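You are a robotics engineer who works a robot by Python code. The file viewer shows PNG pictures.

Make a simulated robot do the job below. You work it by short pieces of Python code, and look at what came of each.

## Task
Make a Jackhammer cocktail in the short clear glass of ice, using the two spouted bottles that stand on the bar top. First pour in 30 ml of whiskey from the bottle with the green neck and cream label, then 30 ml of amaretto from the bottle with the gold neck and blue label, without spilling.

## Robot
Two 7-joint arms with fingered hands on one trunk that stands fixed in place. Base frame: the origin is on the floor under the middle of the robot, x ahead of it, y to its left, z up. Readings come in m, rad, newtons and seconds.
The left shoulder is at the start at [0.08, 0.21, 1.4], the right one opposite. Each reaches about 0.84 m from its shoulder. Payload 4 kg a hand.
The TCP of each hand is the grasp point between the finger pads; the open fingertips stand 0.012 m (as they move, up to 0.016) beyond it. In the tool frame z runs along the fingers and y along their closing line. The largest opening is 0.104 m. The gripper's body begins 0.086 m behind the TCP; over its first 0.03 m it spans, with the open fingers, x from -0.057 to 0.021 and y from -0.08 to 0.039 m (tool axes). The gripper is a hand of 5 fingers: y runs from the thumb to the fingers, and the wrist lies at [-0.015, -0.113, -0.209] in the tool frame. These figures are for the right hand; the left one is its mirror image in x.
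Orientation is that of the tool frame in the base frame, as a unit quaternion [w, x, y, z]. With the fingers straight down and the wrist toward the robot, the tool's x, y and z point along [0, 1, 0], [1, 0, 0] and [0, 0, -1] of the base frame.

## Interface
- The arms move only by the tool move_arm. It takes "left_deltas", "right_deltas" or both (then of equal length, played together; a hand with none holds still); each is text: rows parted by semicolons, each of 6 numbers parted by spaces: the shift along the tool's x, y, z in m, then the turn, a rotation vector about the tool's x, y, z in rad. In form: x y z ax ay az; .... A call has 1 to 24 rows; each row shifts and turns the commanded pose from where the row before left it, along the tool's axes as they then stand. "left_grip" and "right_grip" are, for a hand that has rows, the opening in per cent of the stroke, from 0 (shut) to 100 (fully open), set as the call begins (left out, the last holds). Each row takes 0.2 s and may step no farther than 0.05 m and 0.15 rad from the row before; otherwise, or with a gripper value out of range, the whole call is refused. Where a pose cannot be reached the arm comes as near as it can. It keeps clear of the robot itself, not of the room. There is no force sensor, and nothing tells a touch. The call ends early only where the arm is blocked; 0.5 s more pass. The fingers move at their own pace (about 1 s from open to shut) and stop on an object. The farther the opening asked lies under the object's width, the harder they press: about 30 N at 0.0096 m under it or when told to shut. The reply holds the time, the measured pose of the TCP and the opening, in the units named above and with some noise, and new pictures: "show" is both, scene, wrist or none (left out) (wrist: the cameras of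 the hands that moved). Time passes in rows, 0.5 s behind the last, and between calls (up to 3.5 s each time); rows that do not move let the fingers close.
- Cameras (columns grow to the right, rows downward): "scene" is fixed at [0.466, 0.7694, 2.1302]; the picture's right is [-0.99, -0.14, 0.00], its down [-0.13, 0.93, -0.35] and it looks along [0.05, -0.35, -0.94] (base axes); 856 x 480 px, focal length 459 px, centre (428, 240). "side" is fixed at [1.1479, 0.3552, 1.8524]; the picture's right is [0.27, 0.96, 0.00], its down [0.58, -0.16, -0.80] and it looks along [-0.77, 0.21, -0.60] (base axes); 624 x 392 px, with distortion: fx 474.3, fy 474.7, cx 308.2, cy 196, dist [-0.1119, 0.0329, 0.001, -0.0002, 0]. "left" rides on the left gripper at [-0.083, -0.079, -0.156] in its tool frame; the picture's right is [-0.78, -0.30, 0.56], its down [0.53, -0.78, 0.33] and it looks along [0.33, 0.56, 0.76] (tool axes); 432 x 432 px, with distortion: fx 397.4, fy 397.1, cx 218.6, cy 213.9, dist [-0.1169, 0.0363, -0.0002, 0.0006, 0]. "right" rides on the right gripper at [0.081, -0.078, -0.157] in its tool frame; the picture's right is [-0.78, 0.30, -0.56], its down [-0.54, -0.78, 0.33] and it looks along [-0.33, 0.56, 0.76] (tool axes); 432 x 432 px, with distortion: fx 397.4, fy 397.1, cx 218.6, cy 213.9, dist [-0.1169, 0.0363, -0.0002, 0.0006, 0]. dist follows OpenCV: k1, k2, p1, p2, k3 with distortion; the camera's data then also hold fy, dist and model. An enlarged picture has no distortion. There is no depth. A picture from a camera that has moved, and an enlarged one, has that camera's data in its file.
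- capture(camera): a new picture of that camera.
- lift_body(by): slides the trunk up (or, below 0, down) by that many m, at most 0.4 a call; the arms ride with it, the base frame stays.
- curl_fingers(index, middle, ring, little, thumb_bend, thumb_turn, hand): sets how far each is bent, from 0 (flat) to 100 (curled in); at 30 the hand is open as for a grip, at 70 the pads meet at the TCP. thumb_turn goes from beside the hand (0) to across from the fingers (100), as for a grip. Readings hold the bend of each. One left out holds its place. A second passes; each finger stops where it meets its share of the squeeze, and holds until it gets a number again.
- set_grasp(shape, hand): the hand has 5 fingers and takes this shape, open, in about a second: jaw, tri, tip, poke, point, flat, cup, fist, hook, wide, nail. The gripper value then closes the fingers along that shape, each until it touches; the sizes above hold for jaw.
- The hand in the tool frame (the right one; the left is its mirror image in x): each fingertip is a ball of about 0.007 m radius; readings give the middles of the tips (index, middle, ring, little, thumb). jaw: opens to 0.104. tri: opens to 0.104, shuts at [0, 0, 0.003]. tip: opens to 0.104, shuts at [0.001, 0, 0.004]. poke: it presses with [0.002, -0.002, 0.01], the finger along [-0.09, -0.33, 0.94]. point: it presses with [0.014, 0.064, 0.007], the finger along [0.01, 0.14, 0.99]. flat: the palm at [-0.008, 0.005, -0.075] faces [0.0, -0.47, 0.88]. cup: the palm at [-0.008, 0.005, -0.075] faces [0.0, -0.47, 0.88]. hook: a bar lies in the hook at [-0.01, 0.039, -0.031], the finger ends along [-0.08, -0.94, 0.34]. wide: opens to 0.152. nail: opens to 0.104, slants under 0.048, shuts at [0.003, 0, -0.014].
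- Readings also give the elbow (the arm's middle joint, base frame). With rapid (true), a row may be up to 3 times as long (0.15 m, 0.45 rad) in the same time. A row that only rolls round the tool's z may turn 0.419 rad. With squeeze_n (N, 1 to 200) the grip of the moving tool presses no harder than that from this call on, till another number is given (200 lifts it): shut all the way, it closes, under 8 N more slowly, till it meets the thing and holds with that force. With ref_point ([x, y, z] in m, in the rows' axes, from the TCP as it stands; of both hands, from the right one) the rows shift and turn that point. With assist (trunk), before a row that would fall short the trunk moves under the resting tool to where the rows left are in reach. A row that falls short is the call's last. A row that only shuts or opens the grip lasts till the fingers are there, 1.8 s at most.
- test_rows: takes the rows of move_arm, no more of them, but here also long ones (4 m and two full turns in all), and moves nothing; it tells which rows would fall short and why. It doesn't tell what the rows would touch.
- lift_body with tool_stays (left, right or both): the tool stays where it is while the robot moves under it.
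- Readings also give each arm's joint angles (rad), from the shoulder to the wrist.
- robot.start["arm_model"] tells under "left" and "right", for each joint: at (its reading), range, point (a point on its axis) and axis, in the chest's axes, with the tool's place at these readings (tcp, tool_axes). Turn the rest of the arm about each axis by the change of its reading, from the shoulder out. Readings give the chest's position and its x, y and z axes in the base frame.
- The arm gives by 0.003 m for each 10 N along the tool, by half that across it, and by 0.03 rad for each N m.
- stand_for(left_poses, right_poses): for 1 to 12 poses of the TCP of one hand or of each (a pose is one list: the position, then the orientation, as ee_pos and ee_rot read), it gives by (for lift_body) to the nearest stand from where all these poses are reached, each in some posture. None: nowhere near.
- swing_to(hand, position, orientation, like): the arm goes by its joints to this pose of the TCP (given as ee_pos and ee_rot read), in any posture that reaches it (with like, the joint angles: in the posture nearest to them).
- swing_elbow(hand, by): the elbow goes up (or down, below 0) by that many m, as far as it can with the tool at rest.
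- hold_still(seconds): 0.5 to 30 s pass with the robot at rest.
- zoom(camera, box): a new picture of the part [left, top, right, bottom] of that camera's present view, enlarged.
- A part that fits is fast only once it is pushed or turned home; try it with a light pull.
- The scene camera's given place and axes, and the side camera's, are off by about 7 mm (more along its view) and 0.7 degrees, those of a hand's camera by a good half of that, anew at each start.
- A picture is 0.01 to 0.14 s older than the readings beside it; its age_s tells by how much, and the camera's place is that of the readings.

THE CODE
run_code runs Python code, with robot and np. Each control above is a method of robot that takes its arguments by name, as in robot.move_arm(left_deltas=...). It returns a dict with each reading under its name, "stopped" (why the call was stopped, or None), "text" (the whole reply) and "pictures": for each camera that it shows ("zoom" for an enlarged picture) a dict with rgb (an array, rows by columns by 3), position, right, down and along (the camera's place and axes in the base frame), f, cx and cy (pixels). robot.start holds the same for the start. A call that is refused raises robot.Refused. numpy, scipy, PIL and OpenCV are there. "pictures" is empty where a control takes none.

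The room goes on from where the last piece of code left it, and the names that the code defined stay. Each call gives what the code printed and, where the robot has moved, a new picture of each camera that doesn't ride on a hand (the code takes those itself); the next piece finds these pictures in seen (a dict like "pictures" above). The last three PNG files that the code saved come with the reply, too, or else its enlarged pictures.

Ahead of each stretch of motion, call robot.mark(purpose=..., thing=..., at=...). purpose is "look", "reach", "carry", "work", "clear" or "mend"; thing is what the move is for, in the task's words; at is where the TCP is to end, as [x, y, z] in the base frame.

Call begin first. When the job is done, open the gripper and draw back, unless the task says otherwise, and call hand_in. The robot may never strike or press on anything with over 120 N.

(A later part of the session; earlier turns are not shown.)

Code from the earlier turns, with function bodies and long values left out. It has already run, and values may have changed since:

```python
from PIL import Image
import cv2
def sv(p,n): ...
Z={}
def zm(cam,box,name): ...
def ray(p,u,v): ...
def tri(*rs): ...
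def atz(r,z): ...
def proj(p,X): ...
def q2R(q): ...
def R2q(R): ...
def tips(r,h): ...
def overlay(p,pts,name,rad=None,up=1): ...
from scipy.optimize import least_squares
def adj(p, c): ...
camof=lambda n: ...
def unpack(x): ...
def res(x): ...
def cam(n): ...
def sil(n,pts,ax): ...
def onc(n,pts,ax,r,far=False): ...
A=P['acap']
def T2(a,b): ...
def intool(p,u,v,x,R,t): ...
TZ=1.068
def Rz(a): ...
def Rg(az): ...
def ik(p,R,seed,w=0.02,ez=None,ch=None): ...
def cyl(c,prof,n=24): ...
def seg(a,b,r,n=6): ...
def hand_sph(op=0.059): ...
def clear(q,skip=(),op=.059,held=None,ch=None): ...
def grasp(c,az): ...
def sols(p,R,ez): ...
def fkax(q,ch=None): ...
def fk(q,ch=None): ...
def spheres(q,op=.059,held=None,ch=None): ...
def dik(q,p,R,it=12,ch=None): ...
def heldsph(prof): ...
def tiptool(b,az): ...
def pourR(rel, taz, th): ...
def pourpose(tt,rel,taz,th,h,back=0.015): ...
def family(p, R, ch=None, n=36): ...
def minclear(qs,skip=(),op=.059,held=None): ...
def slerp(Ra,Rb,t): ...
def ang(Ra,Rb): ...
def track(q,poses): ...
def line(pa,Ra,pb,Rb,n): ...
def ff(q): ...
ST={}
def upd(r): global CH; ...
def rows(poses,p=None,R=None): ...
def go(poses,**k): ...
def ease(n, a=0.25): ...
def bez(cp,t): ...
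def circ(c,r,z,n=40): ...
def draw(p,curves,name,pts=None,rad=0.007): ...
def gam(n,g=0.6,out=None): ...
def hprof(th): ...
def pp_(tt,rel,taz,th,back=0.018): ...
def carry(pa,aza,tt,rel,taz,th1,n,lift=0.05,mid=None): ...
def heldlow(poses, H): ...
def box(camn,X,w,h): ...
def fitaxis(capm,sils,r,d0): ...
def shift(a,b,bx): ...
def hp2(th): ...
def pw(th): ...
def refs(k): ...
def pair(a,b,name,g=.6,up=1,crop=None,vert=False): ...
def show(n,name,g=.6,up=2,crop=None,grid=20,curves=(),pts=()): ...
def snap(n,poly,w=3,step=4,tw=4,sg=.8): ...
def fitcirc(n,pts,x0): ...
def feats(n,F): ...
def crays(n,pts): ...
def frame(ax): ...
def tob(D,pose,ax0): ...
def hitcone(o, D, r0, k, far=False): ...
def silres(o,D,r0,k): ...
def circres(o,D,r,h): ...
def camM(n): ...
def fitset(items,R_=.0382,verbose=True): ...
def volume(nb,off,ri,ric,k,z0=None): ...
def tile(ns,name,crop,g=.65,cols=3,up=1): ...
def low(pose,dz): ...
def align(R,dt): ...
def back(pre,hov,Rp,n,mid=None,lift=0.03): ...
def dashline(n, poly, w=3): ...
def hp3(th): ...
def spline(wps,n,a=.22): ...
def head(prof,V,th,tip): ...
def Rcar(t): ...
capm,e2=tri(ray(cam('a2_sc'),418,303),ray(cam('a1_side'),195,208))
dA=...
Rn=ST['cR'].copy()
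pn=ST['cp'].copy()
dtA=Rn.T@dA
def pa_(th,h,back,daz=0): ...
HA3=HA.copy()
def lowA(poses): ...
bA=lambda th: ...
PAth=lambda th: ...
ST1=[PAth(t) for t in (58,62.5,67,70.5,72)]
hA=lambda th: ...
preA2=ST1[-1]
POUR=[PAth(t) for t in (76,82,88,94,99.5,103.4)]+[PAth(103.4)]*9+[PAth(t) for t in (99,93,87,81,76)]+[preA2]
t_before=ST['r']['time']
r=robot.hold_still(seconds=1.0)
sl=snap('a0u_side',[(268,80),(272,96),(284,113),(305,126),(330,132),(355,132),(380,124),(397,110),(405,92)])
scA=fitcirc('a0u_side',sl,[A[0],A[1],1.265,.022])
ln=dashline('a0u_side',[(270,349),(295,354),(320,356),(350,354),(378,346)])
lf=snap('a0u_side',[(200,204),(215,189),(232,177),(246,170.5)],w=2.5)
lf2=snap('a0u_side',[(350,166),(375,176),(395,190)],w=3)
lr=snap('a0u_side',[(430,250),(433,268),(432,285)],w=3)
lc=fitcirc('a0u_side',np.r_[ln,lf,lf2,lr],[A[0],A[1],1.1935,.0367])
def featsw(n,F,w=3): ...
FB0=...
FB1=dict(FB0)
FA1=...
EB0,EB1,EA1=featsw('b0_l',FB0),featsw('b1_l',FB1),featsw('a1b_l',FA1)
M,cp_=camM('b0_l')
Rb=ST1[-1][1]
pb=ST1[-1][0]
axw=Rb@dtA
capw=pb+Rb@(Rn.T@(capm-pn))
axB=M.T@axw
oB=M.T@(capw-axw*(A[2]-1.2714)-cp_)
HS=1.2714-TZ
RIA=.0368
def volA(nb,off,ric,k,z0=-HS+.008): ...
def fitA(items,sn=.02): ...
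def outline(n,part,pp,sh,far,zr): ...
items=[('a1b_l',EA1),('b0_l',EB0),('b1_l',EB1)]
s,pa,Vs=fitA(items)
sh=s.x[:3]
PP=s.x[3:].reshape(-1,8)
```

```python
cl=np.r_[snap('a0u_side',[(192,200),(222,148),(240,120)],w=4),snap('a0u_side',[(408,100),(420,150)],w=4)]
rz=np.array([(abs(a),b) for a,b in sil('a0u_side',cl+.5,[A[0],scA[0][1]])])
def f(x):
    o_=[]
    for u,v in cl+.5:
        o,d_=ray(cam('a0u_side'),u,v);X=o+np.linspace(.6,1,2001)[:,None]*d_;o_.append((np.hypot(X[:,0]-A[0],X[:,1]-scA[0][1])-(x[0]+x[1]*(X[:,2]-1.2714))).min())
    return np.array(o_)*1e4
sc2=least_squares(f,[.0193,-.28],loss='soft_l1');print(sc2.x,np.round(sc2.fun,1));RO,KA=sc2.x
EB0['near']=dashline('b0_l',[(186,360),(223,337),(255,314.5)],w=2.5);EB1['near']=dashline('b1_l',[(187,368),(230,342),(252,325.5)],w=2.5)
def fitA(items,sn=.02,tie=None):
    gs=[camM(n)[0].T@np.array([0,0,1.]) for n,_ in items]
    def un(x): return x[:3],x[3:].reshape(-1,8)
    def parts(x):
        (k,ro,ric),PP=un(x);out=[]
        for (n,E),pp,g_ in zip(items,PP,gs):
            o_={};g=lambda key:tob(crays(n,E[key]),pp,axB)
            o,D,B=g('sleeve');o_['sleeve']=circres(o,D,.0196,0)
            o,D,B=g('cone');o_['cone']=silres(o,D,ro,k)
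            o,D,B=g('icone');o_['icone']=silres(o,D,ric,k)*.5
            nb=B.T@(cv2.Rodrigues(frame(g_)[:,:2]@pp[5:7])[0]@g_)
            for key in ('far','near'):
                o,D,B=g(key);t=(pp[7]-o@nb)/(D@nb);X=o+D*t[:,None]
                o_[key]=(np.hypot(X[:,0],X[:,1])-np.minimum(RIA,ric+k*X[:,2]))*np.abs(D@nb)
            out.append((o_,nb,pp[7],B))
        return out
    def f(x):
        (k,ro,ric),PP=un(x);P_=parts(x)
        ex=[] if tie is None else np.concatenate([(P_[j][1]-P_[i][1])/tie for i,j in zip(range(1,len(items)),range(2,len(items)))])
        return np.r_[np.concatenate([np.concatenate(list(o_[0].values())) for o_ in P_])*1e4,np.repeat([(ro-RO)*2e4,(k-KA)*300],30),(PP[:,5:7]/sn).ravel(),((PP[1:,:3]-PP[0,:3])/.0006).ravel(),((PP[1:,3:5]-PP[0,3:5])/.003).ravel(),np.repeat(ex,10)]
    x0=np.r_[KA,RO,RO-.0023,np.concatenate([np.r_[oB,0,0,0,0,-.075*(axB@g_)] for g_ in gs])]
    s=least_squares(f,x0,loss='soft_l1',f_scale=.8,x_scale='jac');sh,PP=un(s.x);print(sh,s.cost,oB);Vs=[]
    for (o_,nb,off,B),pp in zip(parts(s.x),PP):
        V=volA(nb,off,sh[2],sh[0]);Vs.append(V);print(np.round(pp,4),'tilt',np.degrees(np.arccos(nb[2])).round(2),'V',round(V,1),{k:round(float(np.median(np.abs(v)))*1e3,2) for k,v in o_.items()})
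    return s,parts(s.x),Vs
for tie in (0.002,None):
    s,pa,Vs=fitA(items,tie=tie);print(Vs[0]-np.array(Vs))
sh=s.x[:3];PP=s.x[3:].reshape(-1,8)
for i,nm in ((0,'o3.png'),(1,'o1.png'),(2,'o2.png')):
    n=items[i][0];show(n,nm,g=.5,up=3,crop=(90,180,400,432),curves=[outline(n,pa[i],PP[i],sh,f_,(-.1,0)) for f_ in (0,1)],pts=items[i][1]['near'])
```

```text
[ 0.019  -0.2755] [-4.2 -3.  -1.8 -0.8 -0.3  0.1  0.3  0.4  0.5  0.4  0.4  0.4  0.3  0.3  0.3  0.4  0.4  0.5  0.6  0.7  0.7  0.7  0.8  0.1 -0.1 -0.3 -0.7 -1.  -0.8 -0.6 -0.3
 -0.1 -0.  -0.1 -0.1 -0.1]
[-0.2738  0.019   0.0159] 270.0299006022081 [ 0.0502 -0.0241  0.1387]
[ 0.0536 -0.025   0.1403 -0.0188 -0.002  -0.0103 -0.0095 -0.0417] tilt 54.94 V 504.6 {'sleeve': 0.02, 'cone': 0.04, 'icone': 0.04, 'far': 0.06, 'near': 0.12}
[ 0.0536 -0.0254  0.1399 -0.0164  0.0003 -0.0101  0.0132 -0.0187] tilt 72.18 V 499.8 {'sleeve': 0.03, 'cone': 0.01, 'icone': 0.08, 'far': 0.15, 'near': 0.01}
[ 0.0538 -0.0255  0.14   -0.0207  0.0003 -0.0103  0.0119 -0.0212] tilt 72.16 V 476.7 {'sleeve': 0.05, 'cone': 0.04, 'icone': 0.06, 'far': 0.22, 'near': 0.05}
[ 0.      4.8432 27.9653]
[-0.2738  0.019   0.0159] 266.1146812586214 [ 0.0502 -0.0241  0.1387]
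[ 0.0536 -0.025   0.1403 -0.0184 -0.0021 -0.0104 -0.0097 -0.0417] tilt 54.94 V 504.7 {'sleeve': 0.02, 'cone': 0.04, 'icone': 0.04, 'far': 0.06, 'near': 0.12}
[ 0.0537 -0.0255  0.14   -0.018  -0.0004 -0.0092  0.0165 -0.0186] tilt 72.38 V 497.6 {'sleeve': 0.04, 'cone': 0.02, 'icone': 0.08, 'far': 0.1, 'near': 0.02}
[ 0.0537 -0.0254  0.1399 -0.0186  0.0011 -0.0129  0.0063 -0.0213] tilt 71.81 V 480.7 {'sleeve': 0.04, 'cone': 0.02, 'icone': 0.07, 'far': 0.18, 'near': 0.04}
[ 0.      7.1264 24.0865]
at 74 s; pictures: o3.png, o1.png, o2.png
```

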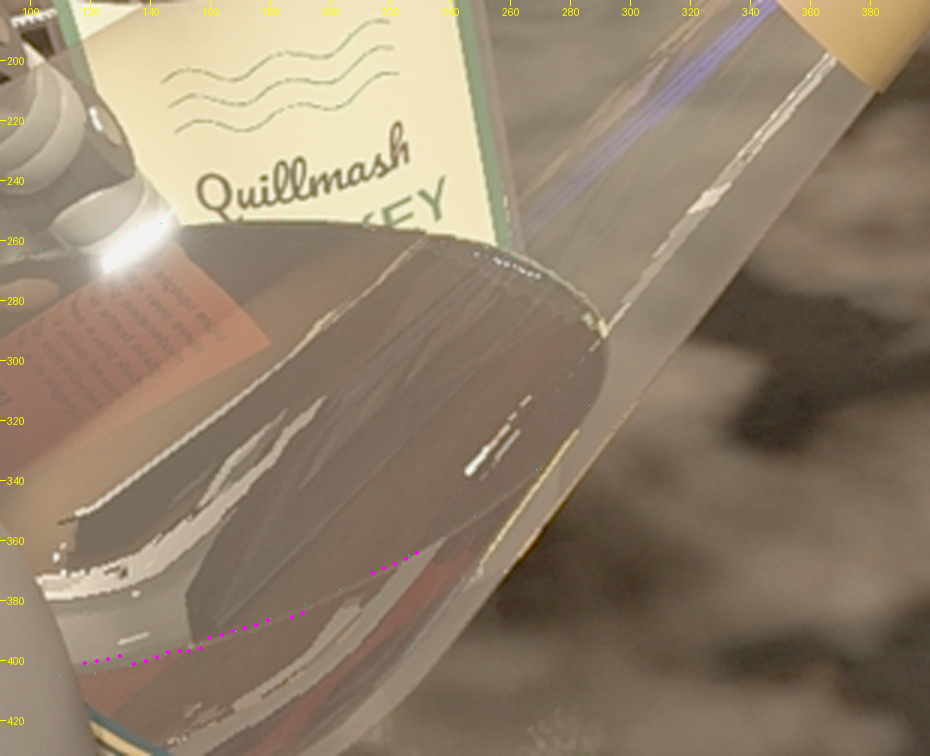

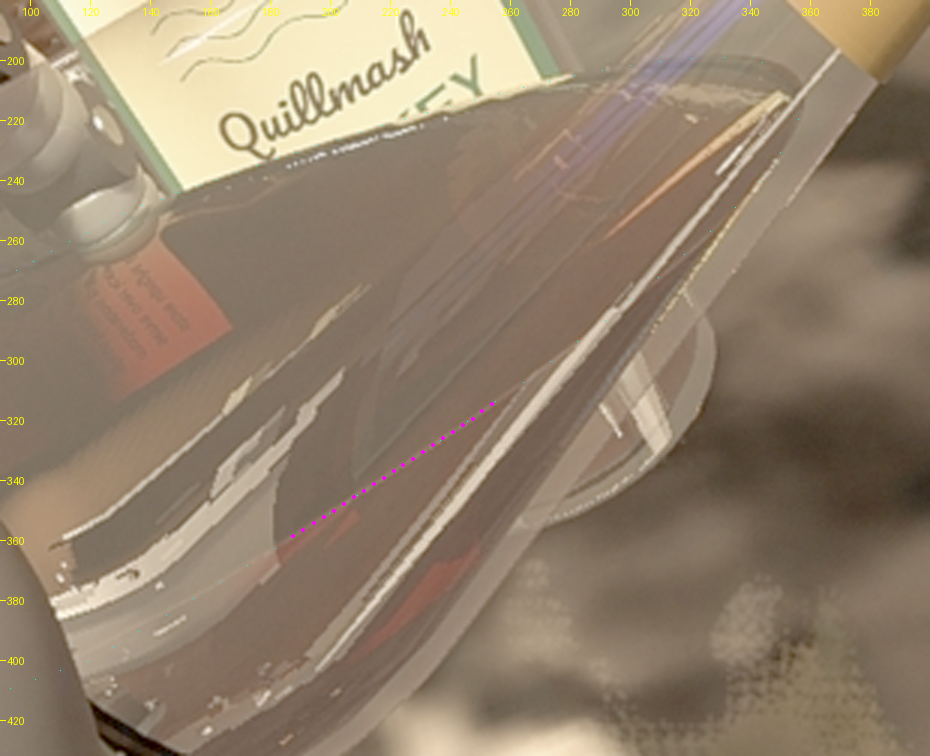

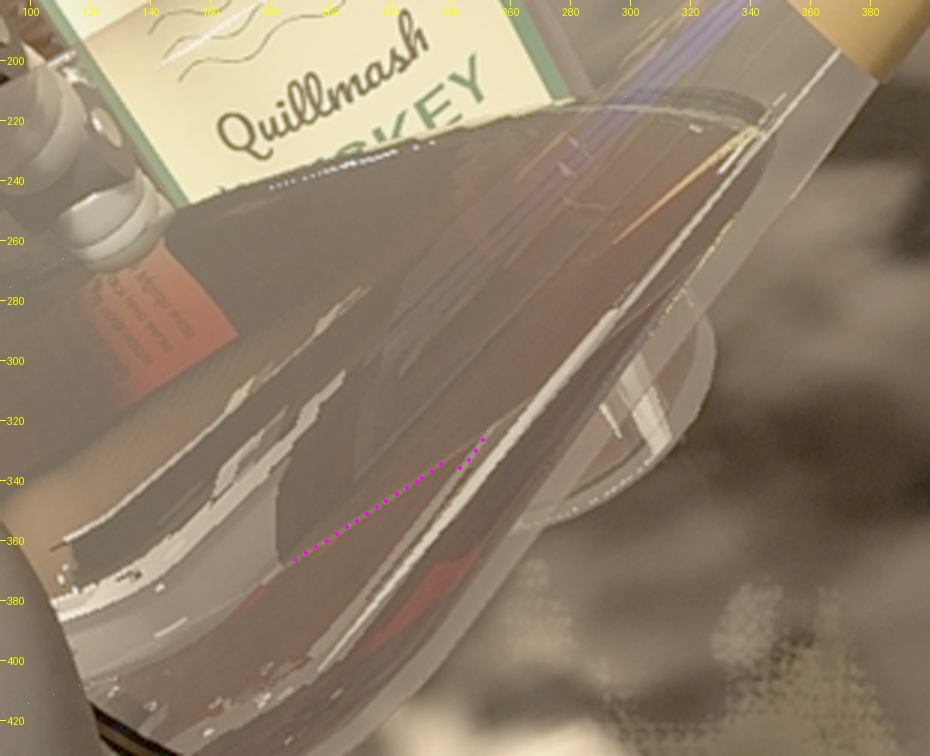

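```python
zm('scene',[490,405,590,475],'b1e_sc');zm('scene',[465,335,565,405],'b1n_sc');zm('side',[315,150,419,216],'b1b_side');zm('left',[130,40,432,342],'b2_l')
def enh(n,name,up=1.5,crop=None,pts=(),curves=()):
    x=np.ascontiguousarray(Z[n]['rgb']);lab=cv2.cvtColor(((x/255.)**.6*255).astype('uint8'),cv2.COLOR_RGB2LAB);lab[...,0]=cv2.createCLAHE(4,(6,6)).apply(lab[...,0]);Z['_e']=dict(Z[n],rgb=cv2.cvtColor(lab,cv2.COLOR_LAB2RGB));show('_e',name,g=1,up=up,crop=crop,pts=pts,curves=curves)
enh('b1e_sc','o1.png',2,(130,0,700,480));enh('b1n_sc','o2.png',2,(130,0,700,480));enh('b1b_side','o3.png',2,(0,0,520,388))
```

```text
b1e_sc 3148.1 -340.0 -1131.4 (480, 856, 3)
b1n_sc 3148.1 -168.6 -651.4 (480, 856, 3)
b1b_side 2771.8 -34.2 270.7 (388, 624, 3)
b2_l 541.0 125.0 249.6 (432, 432, 3)
at 74 s; pictures: o1.png, o2.png, o3.png
```

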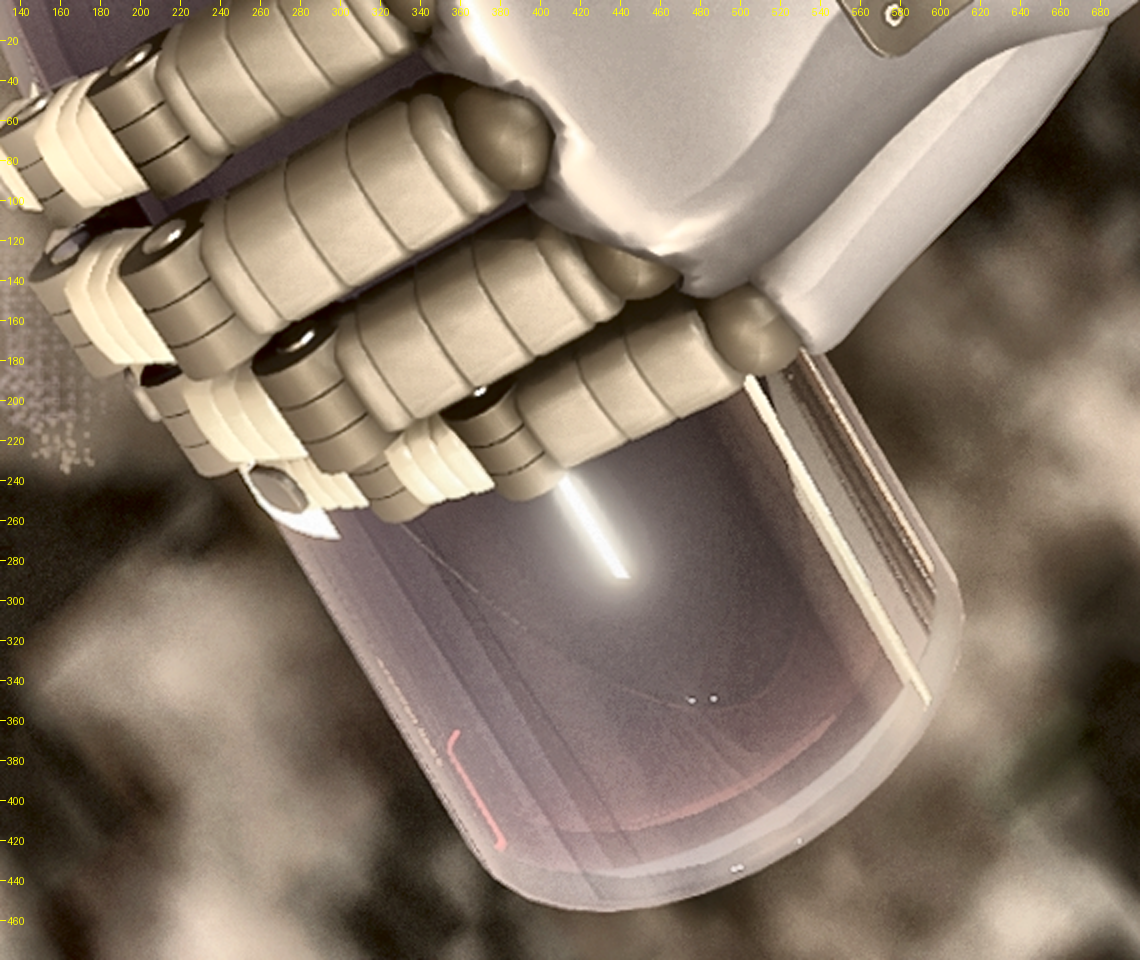

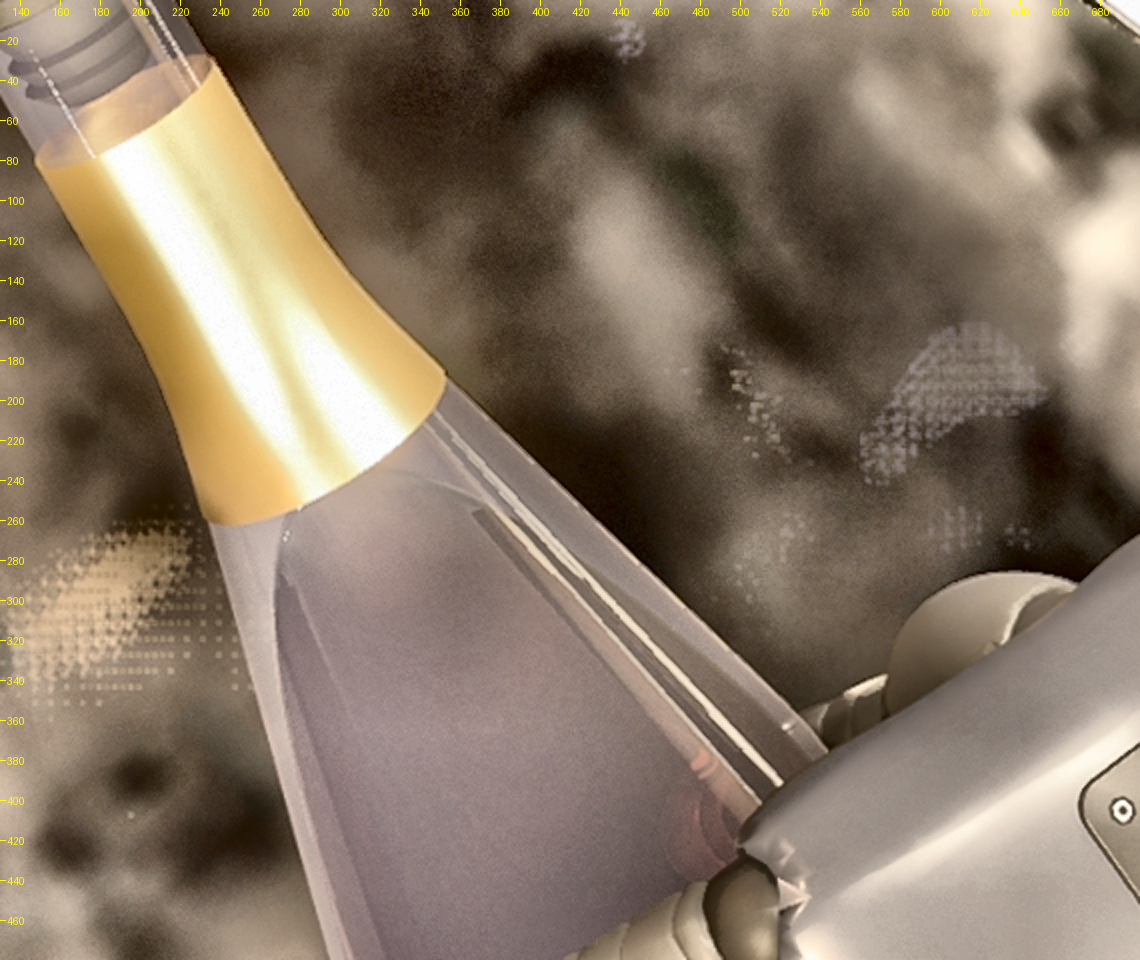

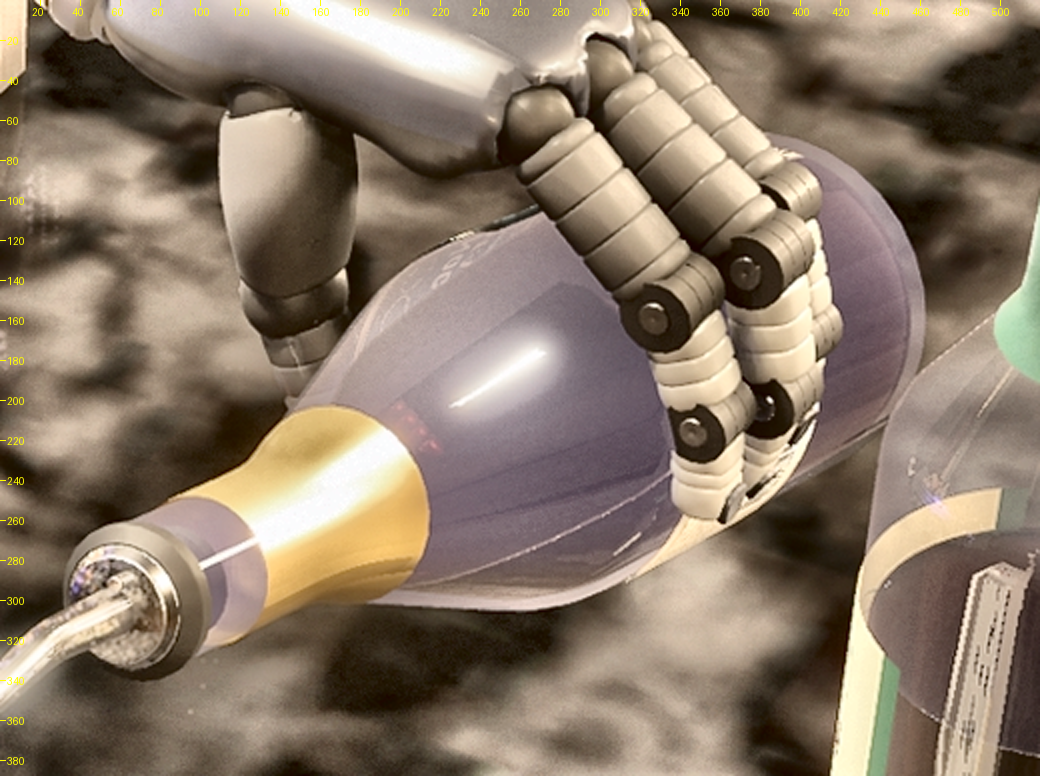

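```python
OBS=[('b1e_sc','cyl',np.r_[snap('b1e_sc',[(272,272),(370,427)]),snap('b1e_sc',[(545,185),(603,280)])]),
 ('b1n_sc','cone',np.r_[snap('b1n_sc',[(236,266),(285,440)]),snap('b1n_sc',[(358,193),(520,350)])]),
 ('b1n_sc','sleeve',snap('b1n_sc',[(240,262),(262,260),(285,253),(310,239),(335,220),(350,198)])),
 ('b1b_side','cone',np.r_[snap('b1b_side',[(190,301),(255,305)]),snap('b1b_side',[(150,194),(180,154)])]),
 ('b1b_side','cyl',snap('b1b_side',[(400,237),(438,215)])),
 ('b1b_side','sleeve',snap('b1b_side',[(155,205),(172,203),(192,212),(207,230),(214,255),(211,278),(200,294)])),
 ('b1e_sc','surf',np.r_[dashline('b1e_sc',[(332,263),(360,290),(392,314)],w=3),dashline('b1e_sc',[(440,343),(470,352),(495,354)],w=3)]),
 ('b1b_side','surf',dashline('b1b_side',[(240,286),(290,264),(332,238)],w=3))]
enh('b1e_sc','o1.png',2,(130,0,700,480),pts=np.concatenate([o[2] for o in OBS if o[0]=='b1e_sc']))
def wr(n,pts):
    rs=[ray(cam(n),u+.5,v+.5) for u,v in pts];return rs[0][0],np.array([r_[1] for r_ in rs])
WR=[(k,*wr(n,p_)) for n,k,p_ in OBS]
o_w=capw-axw*(A[2]-1.2714);TW=np.linspace(.8,1.25,1801)
def silw(o,D,r0,k):
    X=o+D[:,None,:]*TW[None,:,None];return (np.hypot(X[...,0],X[...,1])-(r0+k*X[...,2])).min(1)/np.hypot(1,k)
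gb=camM('b1_l')[0].T@np.array([0,0,1.]);EB1['near']=EB1['near'][EB1['near'][:,0]<240]
def joint(x,full=False):
    pw_,ph,th,off,rw,rh,ric,Rc_=x[:5],x[5:10],*x[10:16];ax=cv2.Rodrigues(frame(axw)[:,:2]@pw_[3:5])[0]@axw;B=frame(ax);res={}
    def nrm(g,roll): a=np.arctan2(g[1],g[0])+roll;return np.array([np.sin(th)*np.cos(a),np.sin(th)*np.sin(a),np.cos(th)])
    def surf(o,D,nb): t=(off-o@nb)/(D@nb);X=o+D*t[:,None];return (np.hypot(X[:,0],X[:,1])-np.minimum(RIA,ric+KA*X[:,2]))*np.abs(D@nb)
    nbw=nrm(B.T@np.array([0,0,1.]),rw)
    for i,(k,o,D) in enumerate(WR):
        o=(o-pw_[:3])@B;D=D@B
        res[k+str(i)]={'cyl':lambda:silw(o,D,Rc_,0),'cone':lambda:silw(o,D,RO,KA),'sleeve':lambda:circres(o,D,.0196,0),'surf':lambda:surf(o,D,nbw)*2}[k]()*.5
    g=lambda key:tob(crays('b1_l',EB1[key]),ph,axB)
    o,D,B2=g('sleeve');res['hs']=circres(o,D,.0196,0);o,D,B2=g('cone');res['hc']=silres(o,D,RO,KA);o,D,B2=g('icone');res['hi']=silres(o,D,ric,KA)*.5
    nb=nrm(B2.T@gb,rh)
    for key in ('far','near'): o,D,_=g(key);res[key]=surf(o,D,nb)
    if full: return res,nb,np.degrees(np.arccos(ax[2]))
    return np.r_[np.concatenate(list(res.values()))*1e4,rw/.01,rh/.01,(ric-.016)/1e-4]
x0=np.r_[o_w,0,0,PP[2,:5],np.radians(72),-.0212,0,0,.016,.039]
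sj=least_squares(joint,x0,loss='soft_l1',f_scale=1,x_scale='jac');res,nb,tw=joint(sj.x,True)
print(sj.x,np.degrees(sj.x[10]),'world tilt',tw,{k:round(float(np.median(np.abs(v)))*1e3,2) for k,v in res.items()})
V1=volA(nb,sj.x[11],sj.x[14],KA);print(V1,'poured',504.4-V1)
```

```text
[ 0.3508  0.6622  1.2071  0.0008  0.0042  0.054  -0.0257  0.1403 -0.0332  0.0022  1.257  -0.0215  0.0027  0.0119  0.016   0.0391] 72.02225438842163 world tilt 71.95229247814872 {'cyl0': 0.03, 'cone1': 0.2, 'sleeve2': 0.07, 'cone3': 0.1, 'cyl4': 0.83, 'sleeve5': 0.08, 'surf6': 0.03, 'surf7': 0.03, 'hs': 0.06, 'hc': 0.03, 'hi': 0.1, 'far': 0.18, 'near': 0.03}
475.9840837847709 poured 28.41591621522906
at 74 s; pictures: o1.png
```

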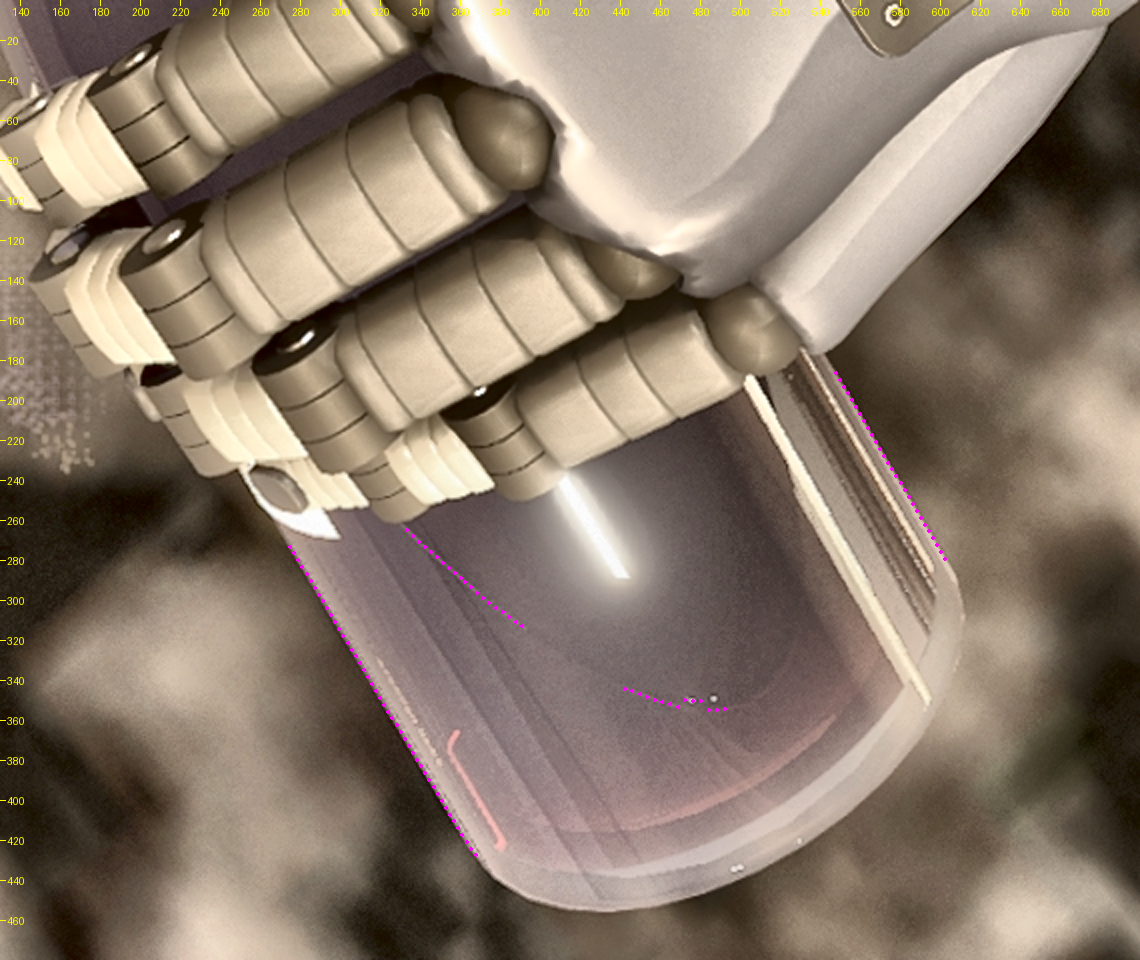

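```python
UP=[PAth(t) for t in (70.5,67,62.5,58.5)]+[(pn*.8+PAth(57)[0]*.2,slerp(Rn,PAth(57)[1],.2)),(pn,Rn)]
qs,e=track(ST['q'],UP);print(e,minclear(qs,('amar',),.04,HA3),lowA(UP))
r=go(UP)
r=robot.hold_still(seconds=1.5);upd(r)
zm('left',[130,40,432,342],'c1_l');zm('left',[170,90,432,352],'c1c_l');zm('scene',[470,370,610,470],'c3_sc');zm('side',[315,148,419,214],'c0b_side');zm('scene',[425,290,545,357],'c4_sc')
print(shift('a1b_l','c1_l',(270,20,420,220)),shift('a1b_l','c1_l',(70,0,240,130)),shift('a4_sc','c4_sc',(360,265,520,420)),shift('a3_sc','c3_sc',(340,360,540,455)))
show('c1_l','o1.png',g=.5);enh('a3_sc','o2.png',3,(200,0,560,460));enh('c3_sc','o3.png',3,(200,0,560,460))
Image.fromarray(np.concatenate([np.array(Image.open('o2.png')),np.array(Image.open('o3.png'))],1)[:,:,:3]).resize((1440,920)).save('o2.png');pair('a0b_side','c0b_side','o3.png',up=2,crop=(120,80,440,320))
```

```text
5.2755492863565795e-05 {'whisky': (0.032, 'hand'), 'glass': (0.065, 'held'), 'straw': (0.03, 'wrist')} [0.041 0.036 0.031 0.027 0.024 0.024]
t 76.0 stop None p [0.3096 0.7209 1.1781] err mm [ 0.4  1.  -0.9] rot [ 0.     0.002 -0.004] w 0.0563 q [ 0.79  1.45  1.84  1.4  -0.29 -1.54 -1.42] elb [0.3035, 0.4098, 1.3688] chest z 1.402
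t 77.5 stop None p [0.3097 0.7207 1.178 ] err mm [ 0.5  0.8 -1. ] rot [-0.     0.004 -0.001] w 0.0563 q [ 0.79  1.45  1.84  1.4  -0.29 -1.54 -1.42] elb [0.3035, 0.4098, 1.3688] chest z 1.402
c1_l 541.0 125.0 249.6 (432, 432, 3)
c1c_l 626.4 78.9 203.8 (432, 432, 3)
c3_sc 2203.7 -109.6 -624.0 (480, 856, 3)
c0b_side 2775.4 -34.6 282.8 (388, 624, 3)
c4_sc 3274.9 21.4 -355.6 (480, 856, 3)
(0.998, array([-4.5799, -1.7085])) (0.979, array([ 0.1149, -4.5388])) (0.994, array([5.5112, 7.6337])) (0.996, array([-0.3292,  1.8766]))
at 77 s; pictures: scene, side, o1.png, o2.png, o3.png
```

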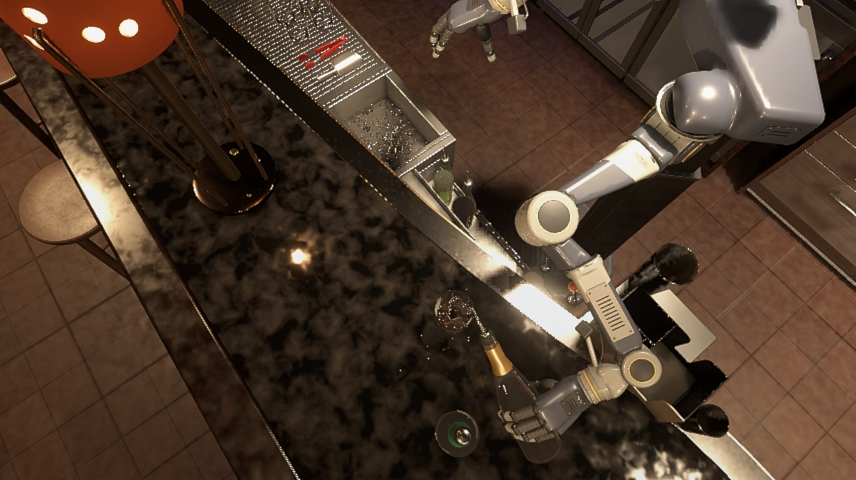

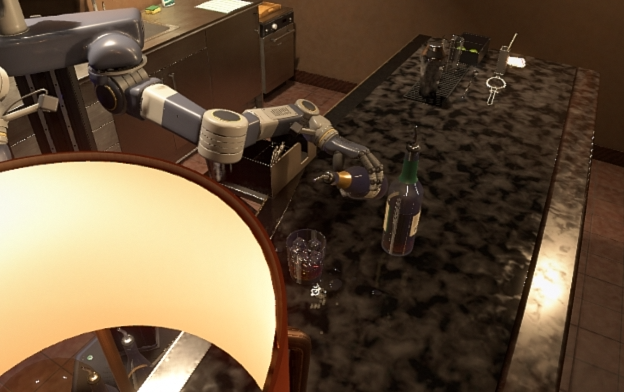

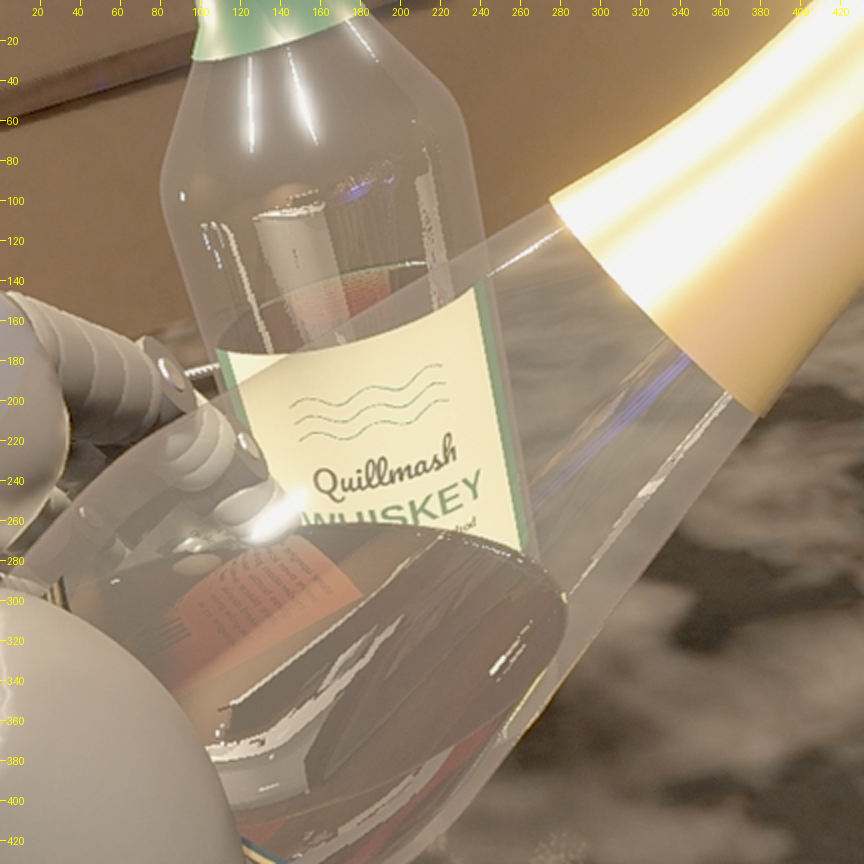

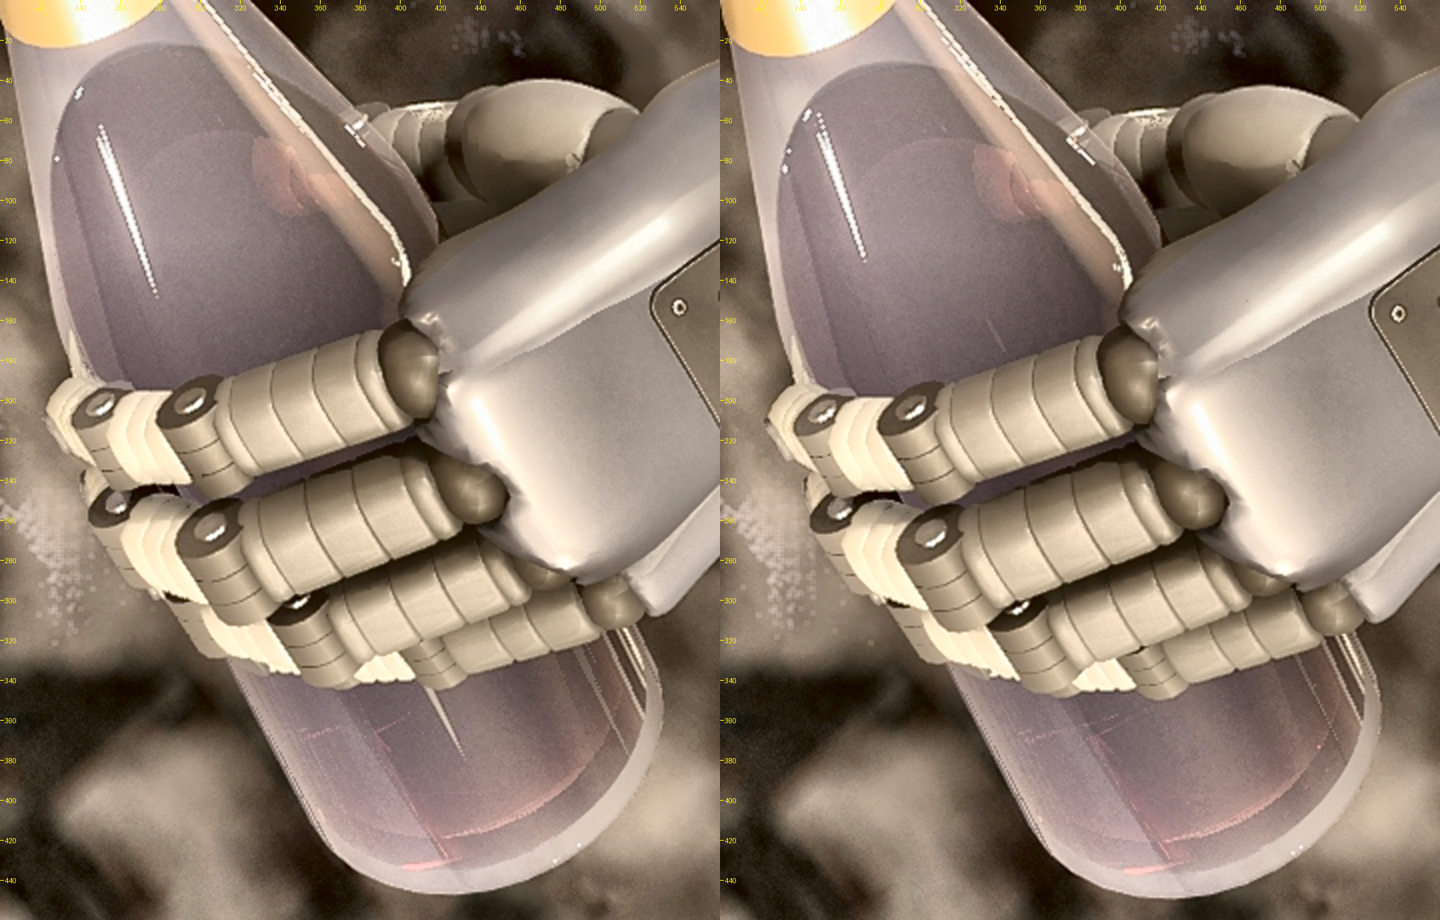

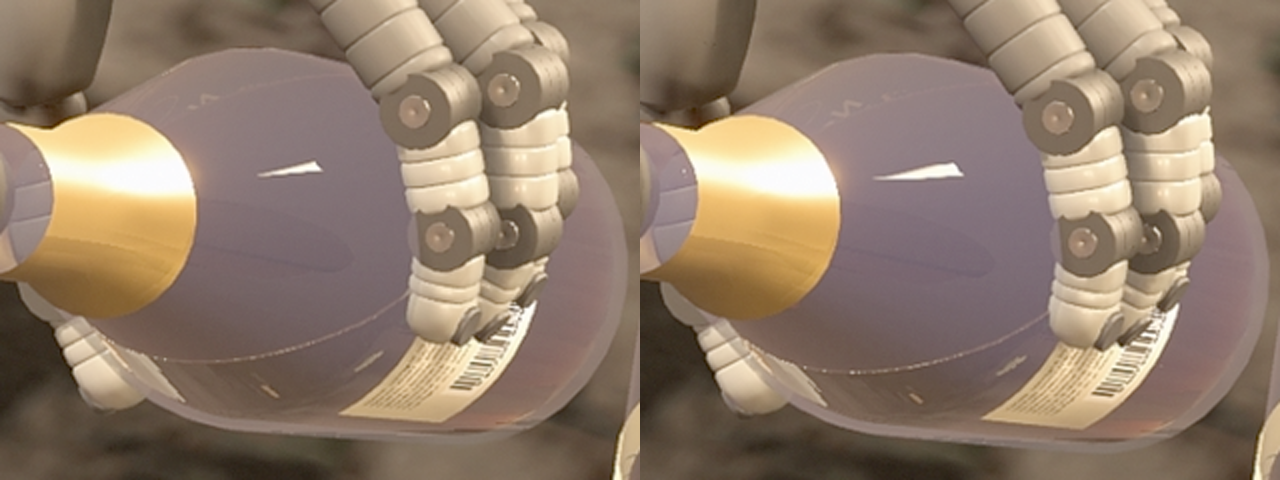

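```python
FA1=dict(sleeve=[(281,103),(305,131),(335,163),(360,189),(380,207)],cone=[[(245,121),(276,103)],[(380,214),(325,282),(295,318)]],
 icone=[[(288,312),(270,334)]],far=[[(160,254),(190,253),(220,255),(250,260),(272,270),(286,282)]],near=[[(150,395),(190,381),(230,361)]])
FC1=dict(sleeve=[(277,102),(301,130),(332,162),(357,187),(378,205)],cone=[[(245,119),(272,102)],[(378,212),(324,280),(295,316)]],
 icone=[[(279,322),(266,339)]],far=[[(158,261),(190,262),(220,266),(248,273),(268,283),(280,294)]],near=[[(152,402),(190,388),(228,368)]])
def fa(n,F):
    E=featsw(n,F);E['near']=dashline(n,F['near'][0],w=3);E['cone']=np.r_[E['cone'],snap(n,[(150,175),(180,157)],w=4)] if False else E['cone'];return E
EA1,EC1=fa('a1b_l',FA1),fa('c1_l',FC1)
it2=[('a1b_l',EA1),('c1_l',EC1)]
s,pa,Vs=fitA(it2);print(Vs[0]-Vs[1])
s2,pa2,Vs2=fitA(it2,sn=.001);print(Vs2[0]-Vs2[1])
sh=s.x[:3];PP=s.x[3:].reshape(-1,8)
for i,nm in ((0,'o1.png'),(1,'o2.png')):
    n=it2[i][0];show(n,nm,g=.5,up=3,crop=(30,180,340,432),curves=[outline(n,pa[i],PP[i],sh,f_,(-.14,0)) for f_ in (0,1)],pts=np.concatenate(list(it2[i][1].values())))
```

```text
[-0.2749  0.019   0.016 ] 109.3704585347728 [ 0.0502 -0.0241  0.1387]
[ 0.0535 -0.0249  0.1402 -0.0123 -0.0038 -0.0127 -0.0092 -0.0415] tilt 55.14 V 504.9 {'sleeve': 0.02, 'cone': 0.04, 'icone': 0.02, 'far': 0.06, 'near': 0.05}
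[ 0.0524 -0.0252  0.1398 -0.0124  0.0078  0.0017 -0.0059 -0.0442] tilt 55.22 V 487.5 {'sleeve': 0.01, 'cone': 0.05, 'icone': 0.03, 'far': 0.05, 'near': 0.2}
17.375467732539562
[-0.275  0.019  0.016] 121.0656298544322 [ 0.0502 -0.0241  0.1387]
[ 0.0536 -0.025   0.1403 -0.0198 -0.0029 -0.0107 -0.0004 -0.0416] tilt 55.46 V 501.9 {'sleeve': 0.02, 'cone': 0.04, 'icone': 0.02, 'far': 0.06, 'near': 0.05}
[ 0.0526 -0.0252  0.1399 -0.0193  0.0082  0.0008 -0.0003 -0.0445] tilt 55.37 V 484.8 {'sleeve': 0.02, 'cone': 0.05, 'icone': 0.03, 'far': 0.05, 'near': 0.18}
17.154542434490565
at 77 s; pictures: o1.png, o2.png
```

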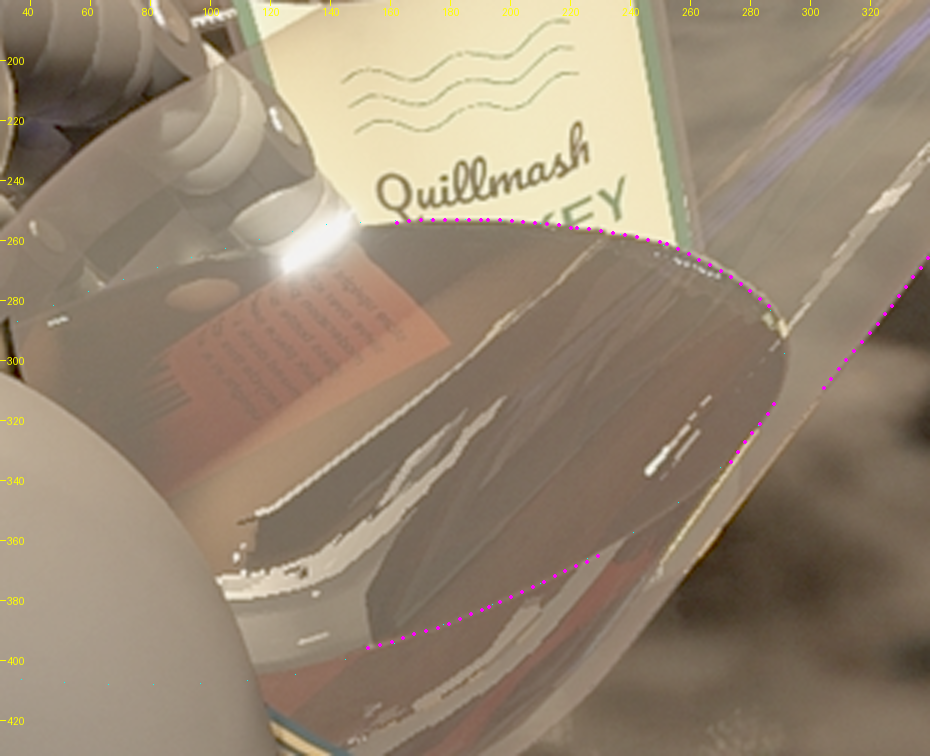

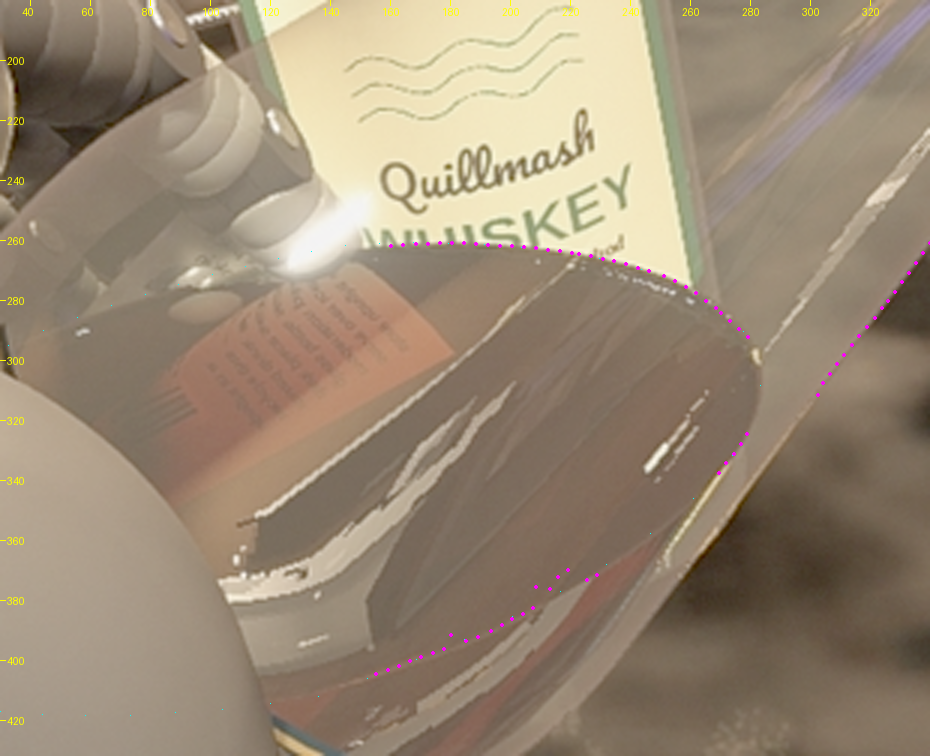

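```python
def disp(sa,sb,bx_sc,ia,ib,bx_si):
    c=lambda b:np.array([(b[0]+b[2])/2,(b[1]+b[3])/2])
    d1=shift(sa,sb,bx_sc)[1];d2=shift(ia,ib,bx_si)[1]
    X0=tri(ray(cam(sa),*c(bx_sc)),ray(cam(ia),*c(bx_si)))[0];X1=tri(ray(cam(sa),*(c(bx_sc)+d1)),ray(cam(ia),*(c(bx_si)+d2)))[0];return X0,X1-X0
zm('side',[285,130,425,218],'c4_side')
Xc,dc=disp('a4_sc','c4_sc',(370,270,480,360),'a4_side','c4_side',(168,178,228,240))
Xb,db=disp('a3_sc','c3_sc',(350,380,530,452),'a4_side','c4_side',(395,250,455,308))
print(Xc,dc*1e3,Xb,db*1e3)
dax=(dc-db)/0.28;dth=-(dax[2]-dA[2]*(dax@dA))/np.sin(np.radians(55.7));print('tilt change deg',np.degrees(dth))
EA1['near']=dashline('a1b_l',[(154,395),(190,381),(222,367)],w=2.5);EC1['near']=dashline('c1_l',[(150,405),(175,397.5),(198,388)],w=2)
EA1['far']=np.r_[EA1['far'],snap('a1b_l',[(66,275),(90,267),(112,262)],w=2.5)];EC1['far']=np.r_[EC1['far'],snap('c1_l',[(62,283),(84,275)],w=2.5)]
EA1['near']=np.r_[EA1['near'],snap('a1b_l',[(120,404),(148,398)],w=3)];EC1['near']=np.r_[EC1['near'],dashline('c1_l',[(122,413),(146,407)],w=2.5)]
def diff55(EE,dths,sd=2e-4):
    gs=[camM(n)[0].T@np.array([0,0,1.]) for n,_ in EE]
    def f(x,full=False):
        ric=x[0];PP=x[1:].reshape(-1,8);res=[];Vs=[]
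        for (n,E),pp,g_ in zip(EE,PP,gs):
            g=lambda key:tob(crays(n,E[key]),pp,axB)
            o,D,B=g('sleeve');res.append(circres(o,D,.0196,0));o,D,B=g('cone');res.append(silres(o,D,RO,KA));o,D,B=g('icone');res.append(silres(o,D,ric,KA)*.5)
            gb_=B.T@g_;a=np.arctan2(gb_[1],gb_[0])+pp[6];th=pp[5];nb=np.array([np.sin(th)*np.cos(a),np.sin(th)*np.sin(a),np.cos(th)])
            for key in ('far','near'):
                o,D,B=g(key);t=(pp[7]-o@nb)/(D@nb);X=o+D*t[:,None];res.append((np.hypot(X[:,0],X[:,1])-np.minimum(RIA,ric+KA*X[:,2]))*np.abs(D@nb))
            if full: Vs.append(volA(nb,pp[7],ric,KA))
        if full: return Vs,[round(float(np.median(np.abs(r_)))*1e3,2) for r_ in res]
        return np.r_[np.concatenate(res)*1e4,np.repeat((PP[1:,5]-PP[0,5]-dths)/sd,10),PP[:,6]/.01,((PP[1:,3:5]-PP[0,3:5])/.01).ravel()]
    x0=np.r_[.016,np.tile(np.r_[.0535,-.025,.14,-.012,0,np.radians(55.2),0,-.043],len(EE))]
    s=least_squares(f,x0,loss='soft_l1',f_scale=.8,x_scale='jac');Vs,rr=f(s.x,True);print(s.cost.round(1),np.round(s.x[1:].reshape(-1,8),4),np.round(Vs,1),rr,'poured',np.round(Vs[0]-np.array(Vs[1:]),1));return Vs
diff55([('a1b_l',EA1),('c1_l',EC1)],dth);diff55([('a1b_l',EA1),('c1_l',EC1)],dth,sd=.1);
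```

```text
c4_side 2076.2 104.6 291.6 (388, 624, 3)
[0.3851 0.6162 1.2828] [-1.7762  1.5051 -1.0016] [0.2256 0.815  1.0865] [-0.3963  0.8447 -2.0382]
tilt change deg -0.3371219416375653
104.1 [[ 0.0541 -0.0253  0.1407 -0.0393 -0.0015  0.9688  0.0085 -0.0425]
 [ 0.0528 -0.0255  0.1402 -0.0312  0.0115  0.963  -0.0038 -0.0452]] [496.7 482.1] [0.05, 0.04, 0.06, 0.06, 0.1, 0.03, 0.05, 0.08, 0.06, 0.17] poured [14.6]
103.2 [[ 0.0541 -0.0253  0.1408 -0.0401 -0.0002  0.9657  0.0079 -0.0426]
 [ 0.0528 -0.0254  0.1402 -0.031   0.0102  0.966  -0.004  -0.0451]] [497.2 481.5] [0.05, 0.03, 0.08, 0.06, 0.1, 0.03, 0.05, 0.06, 0.06, 0.17] poured [15.7]
at 77 s; pictures: c4_side.png
```

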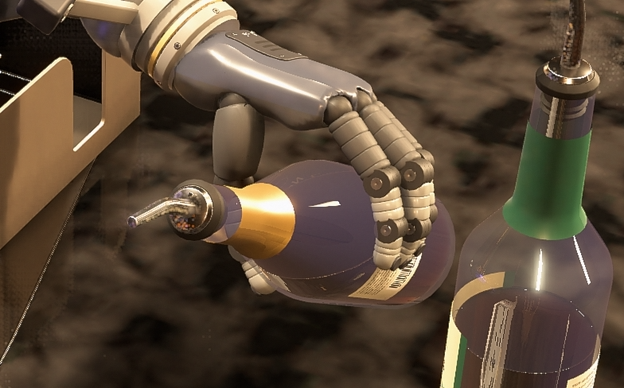

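```python
zm('left',[130,40,432,342],'c2_l')
enh('a1b_l','o1.png',3,(0,130,300,432));enh('c1_l','o2.png',3,(0,130,300,432));enh('a0u_l','o3.png',2)
```

```text
c2_l 541.0 125.0 249.6 (432, 432, 3)
at 77 s; pictures: o1.png, o2.png, o3.png
```

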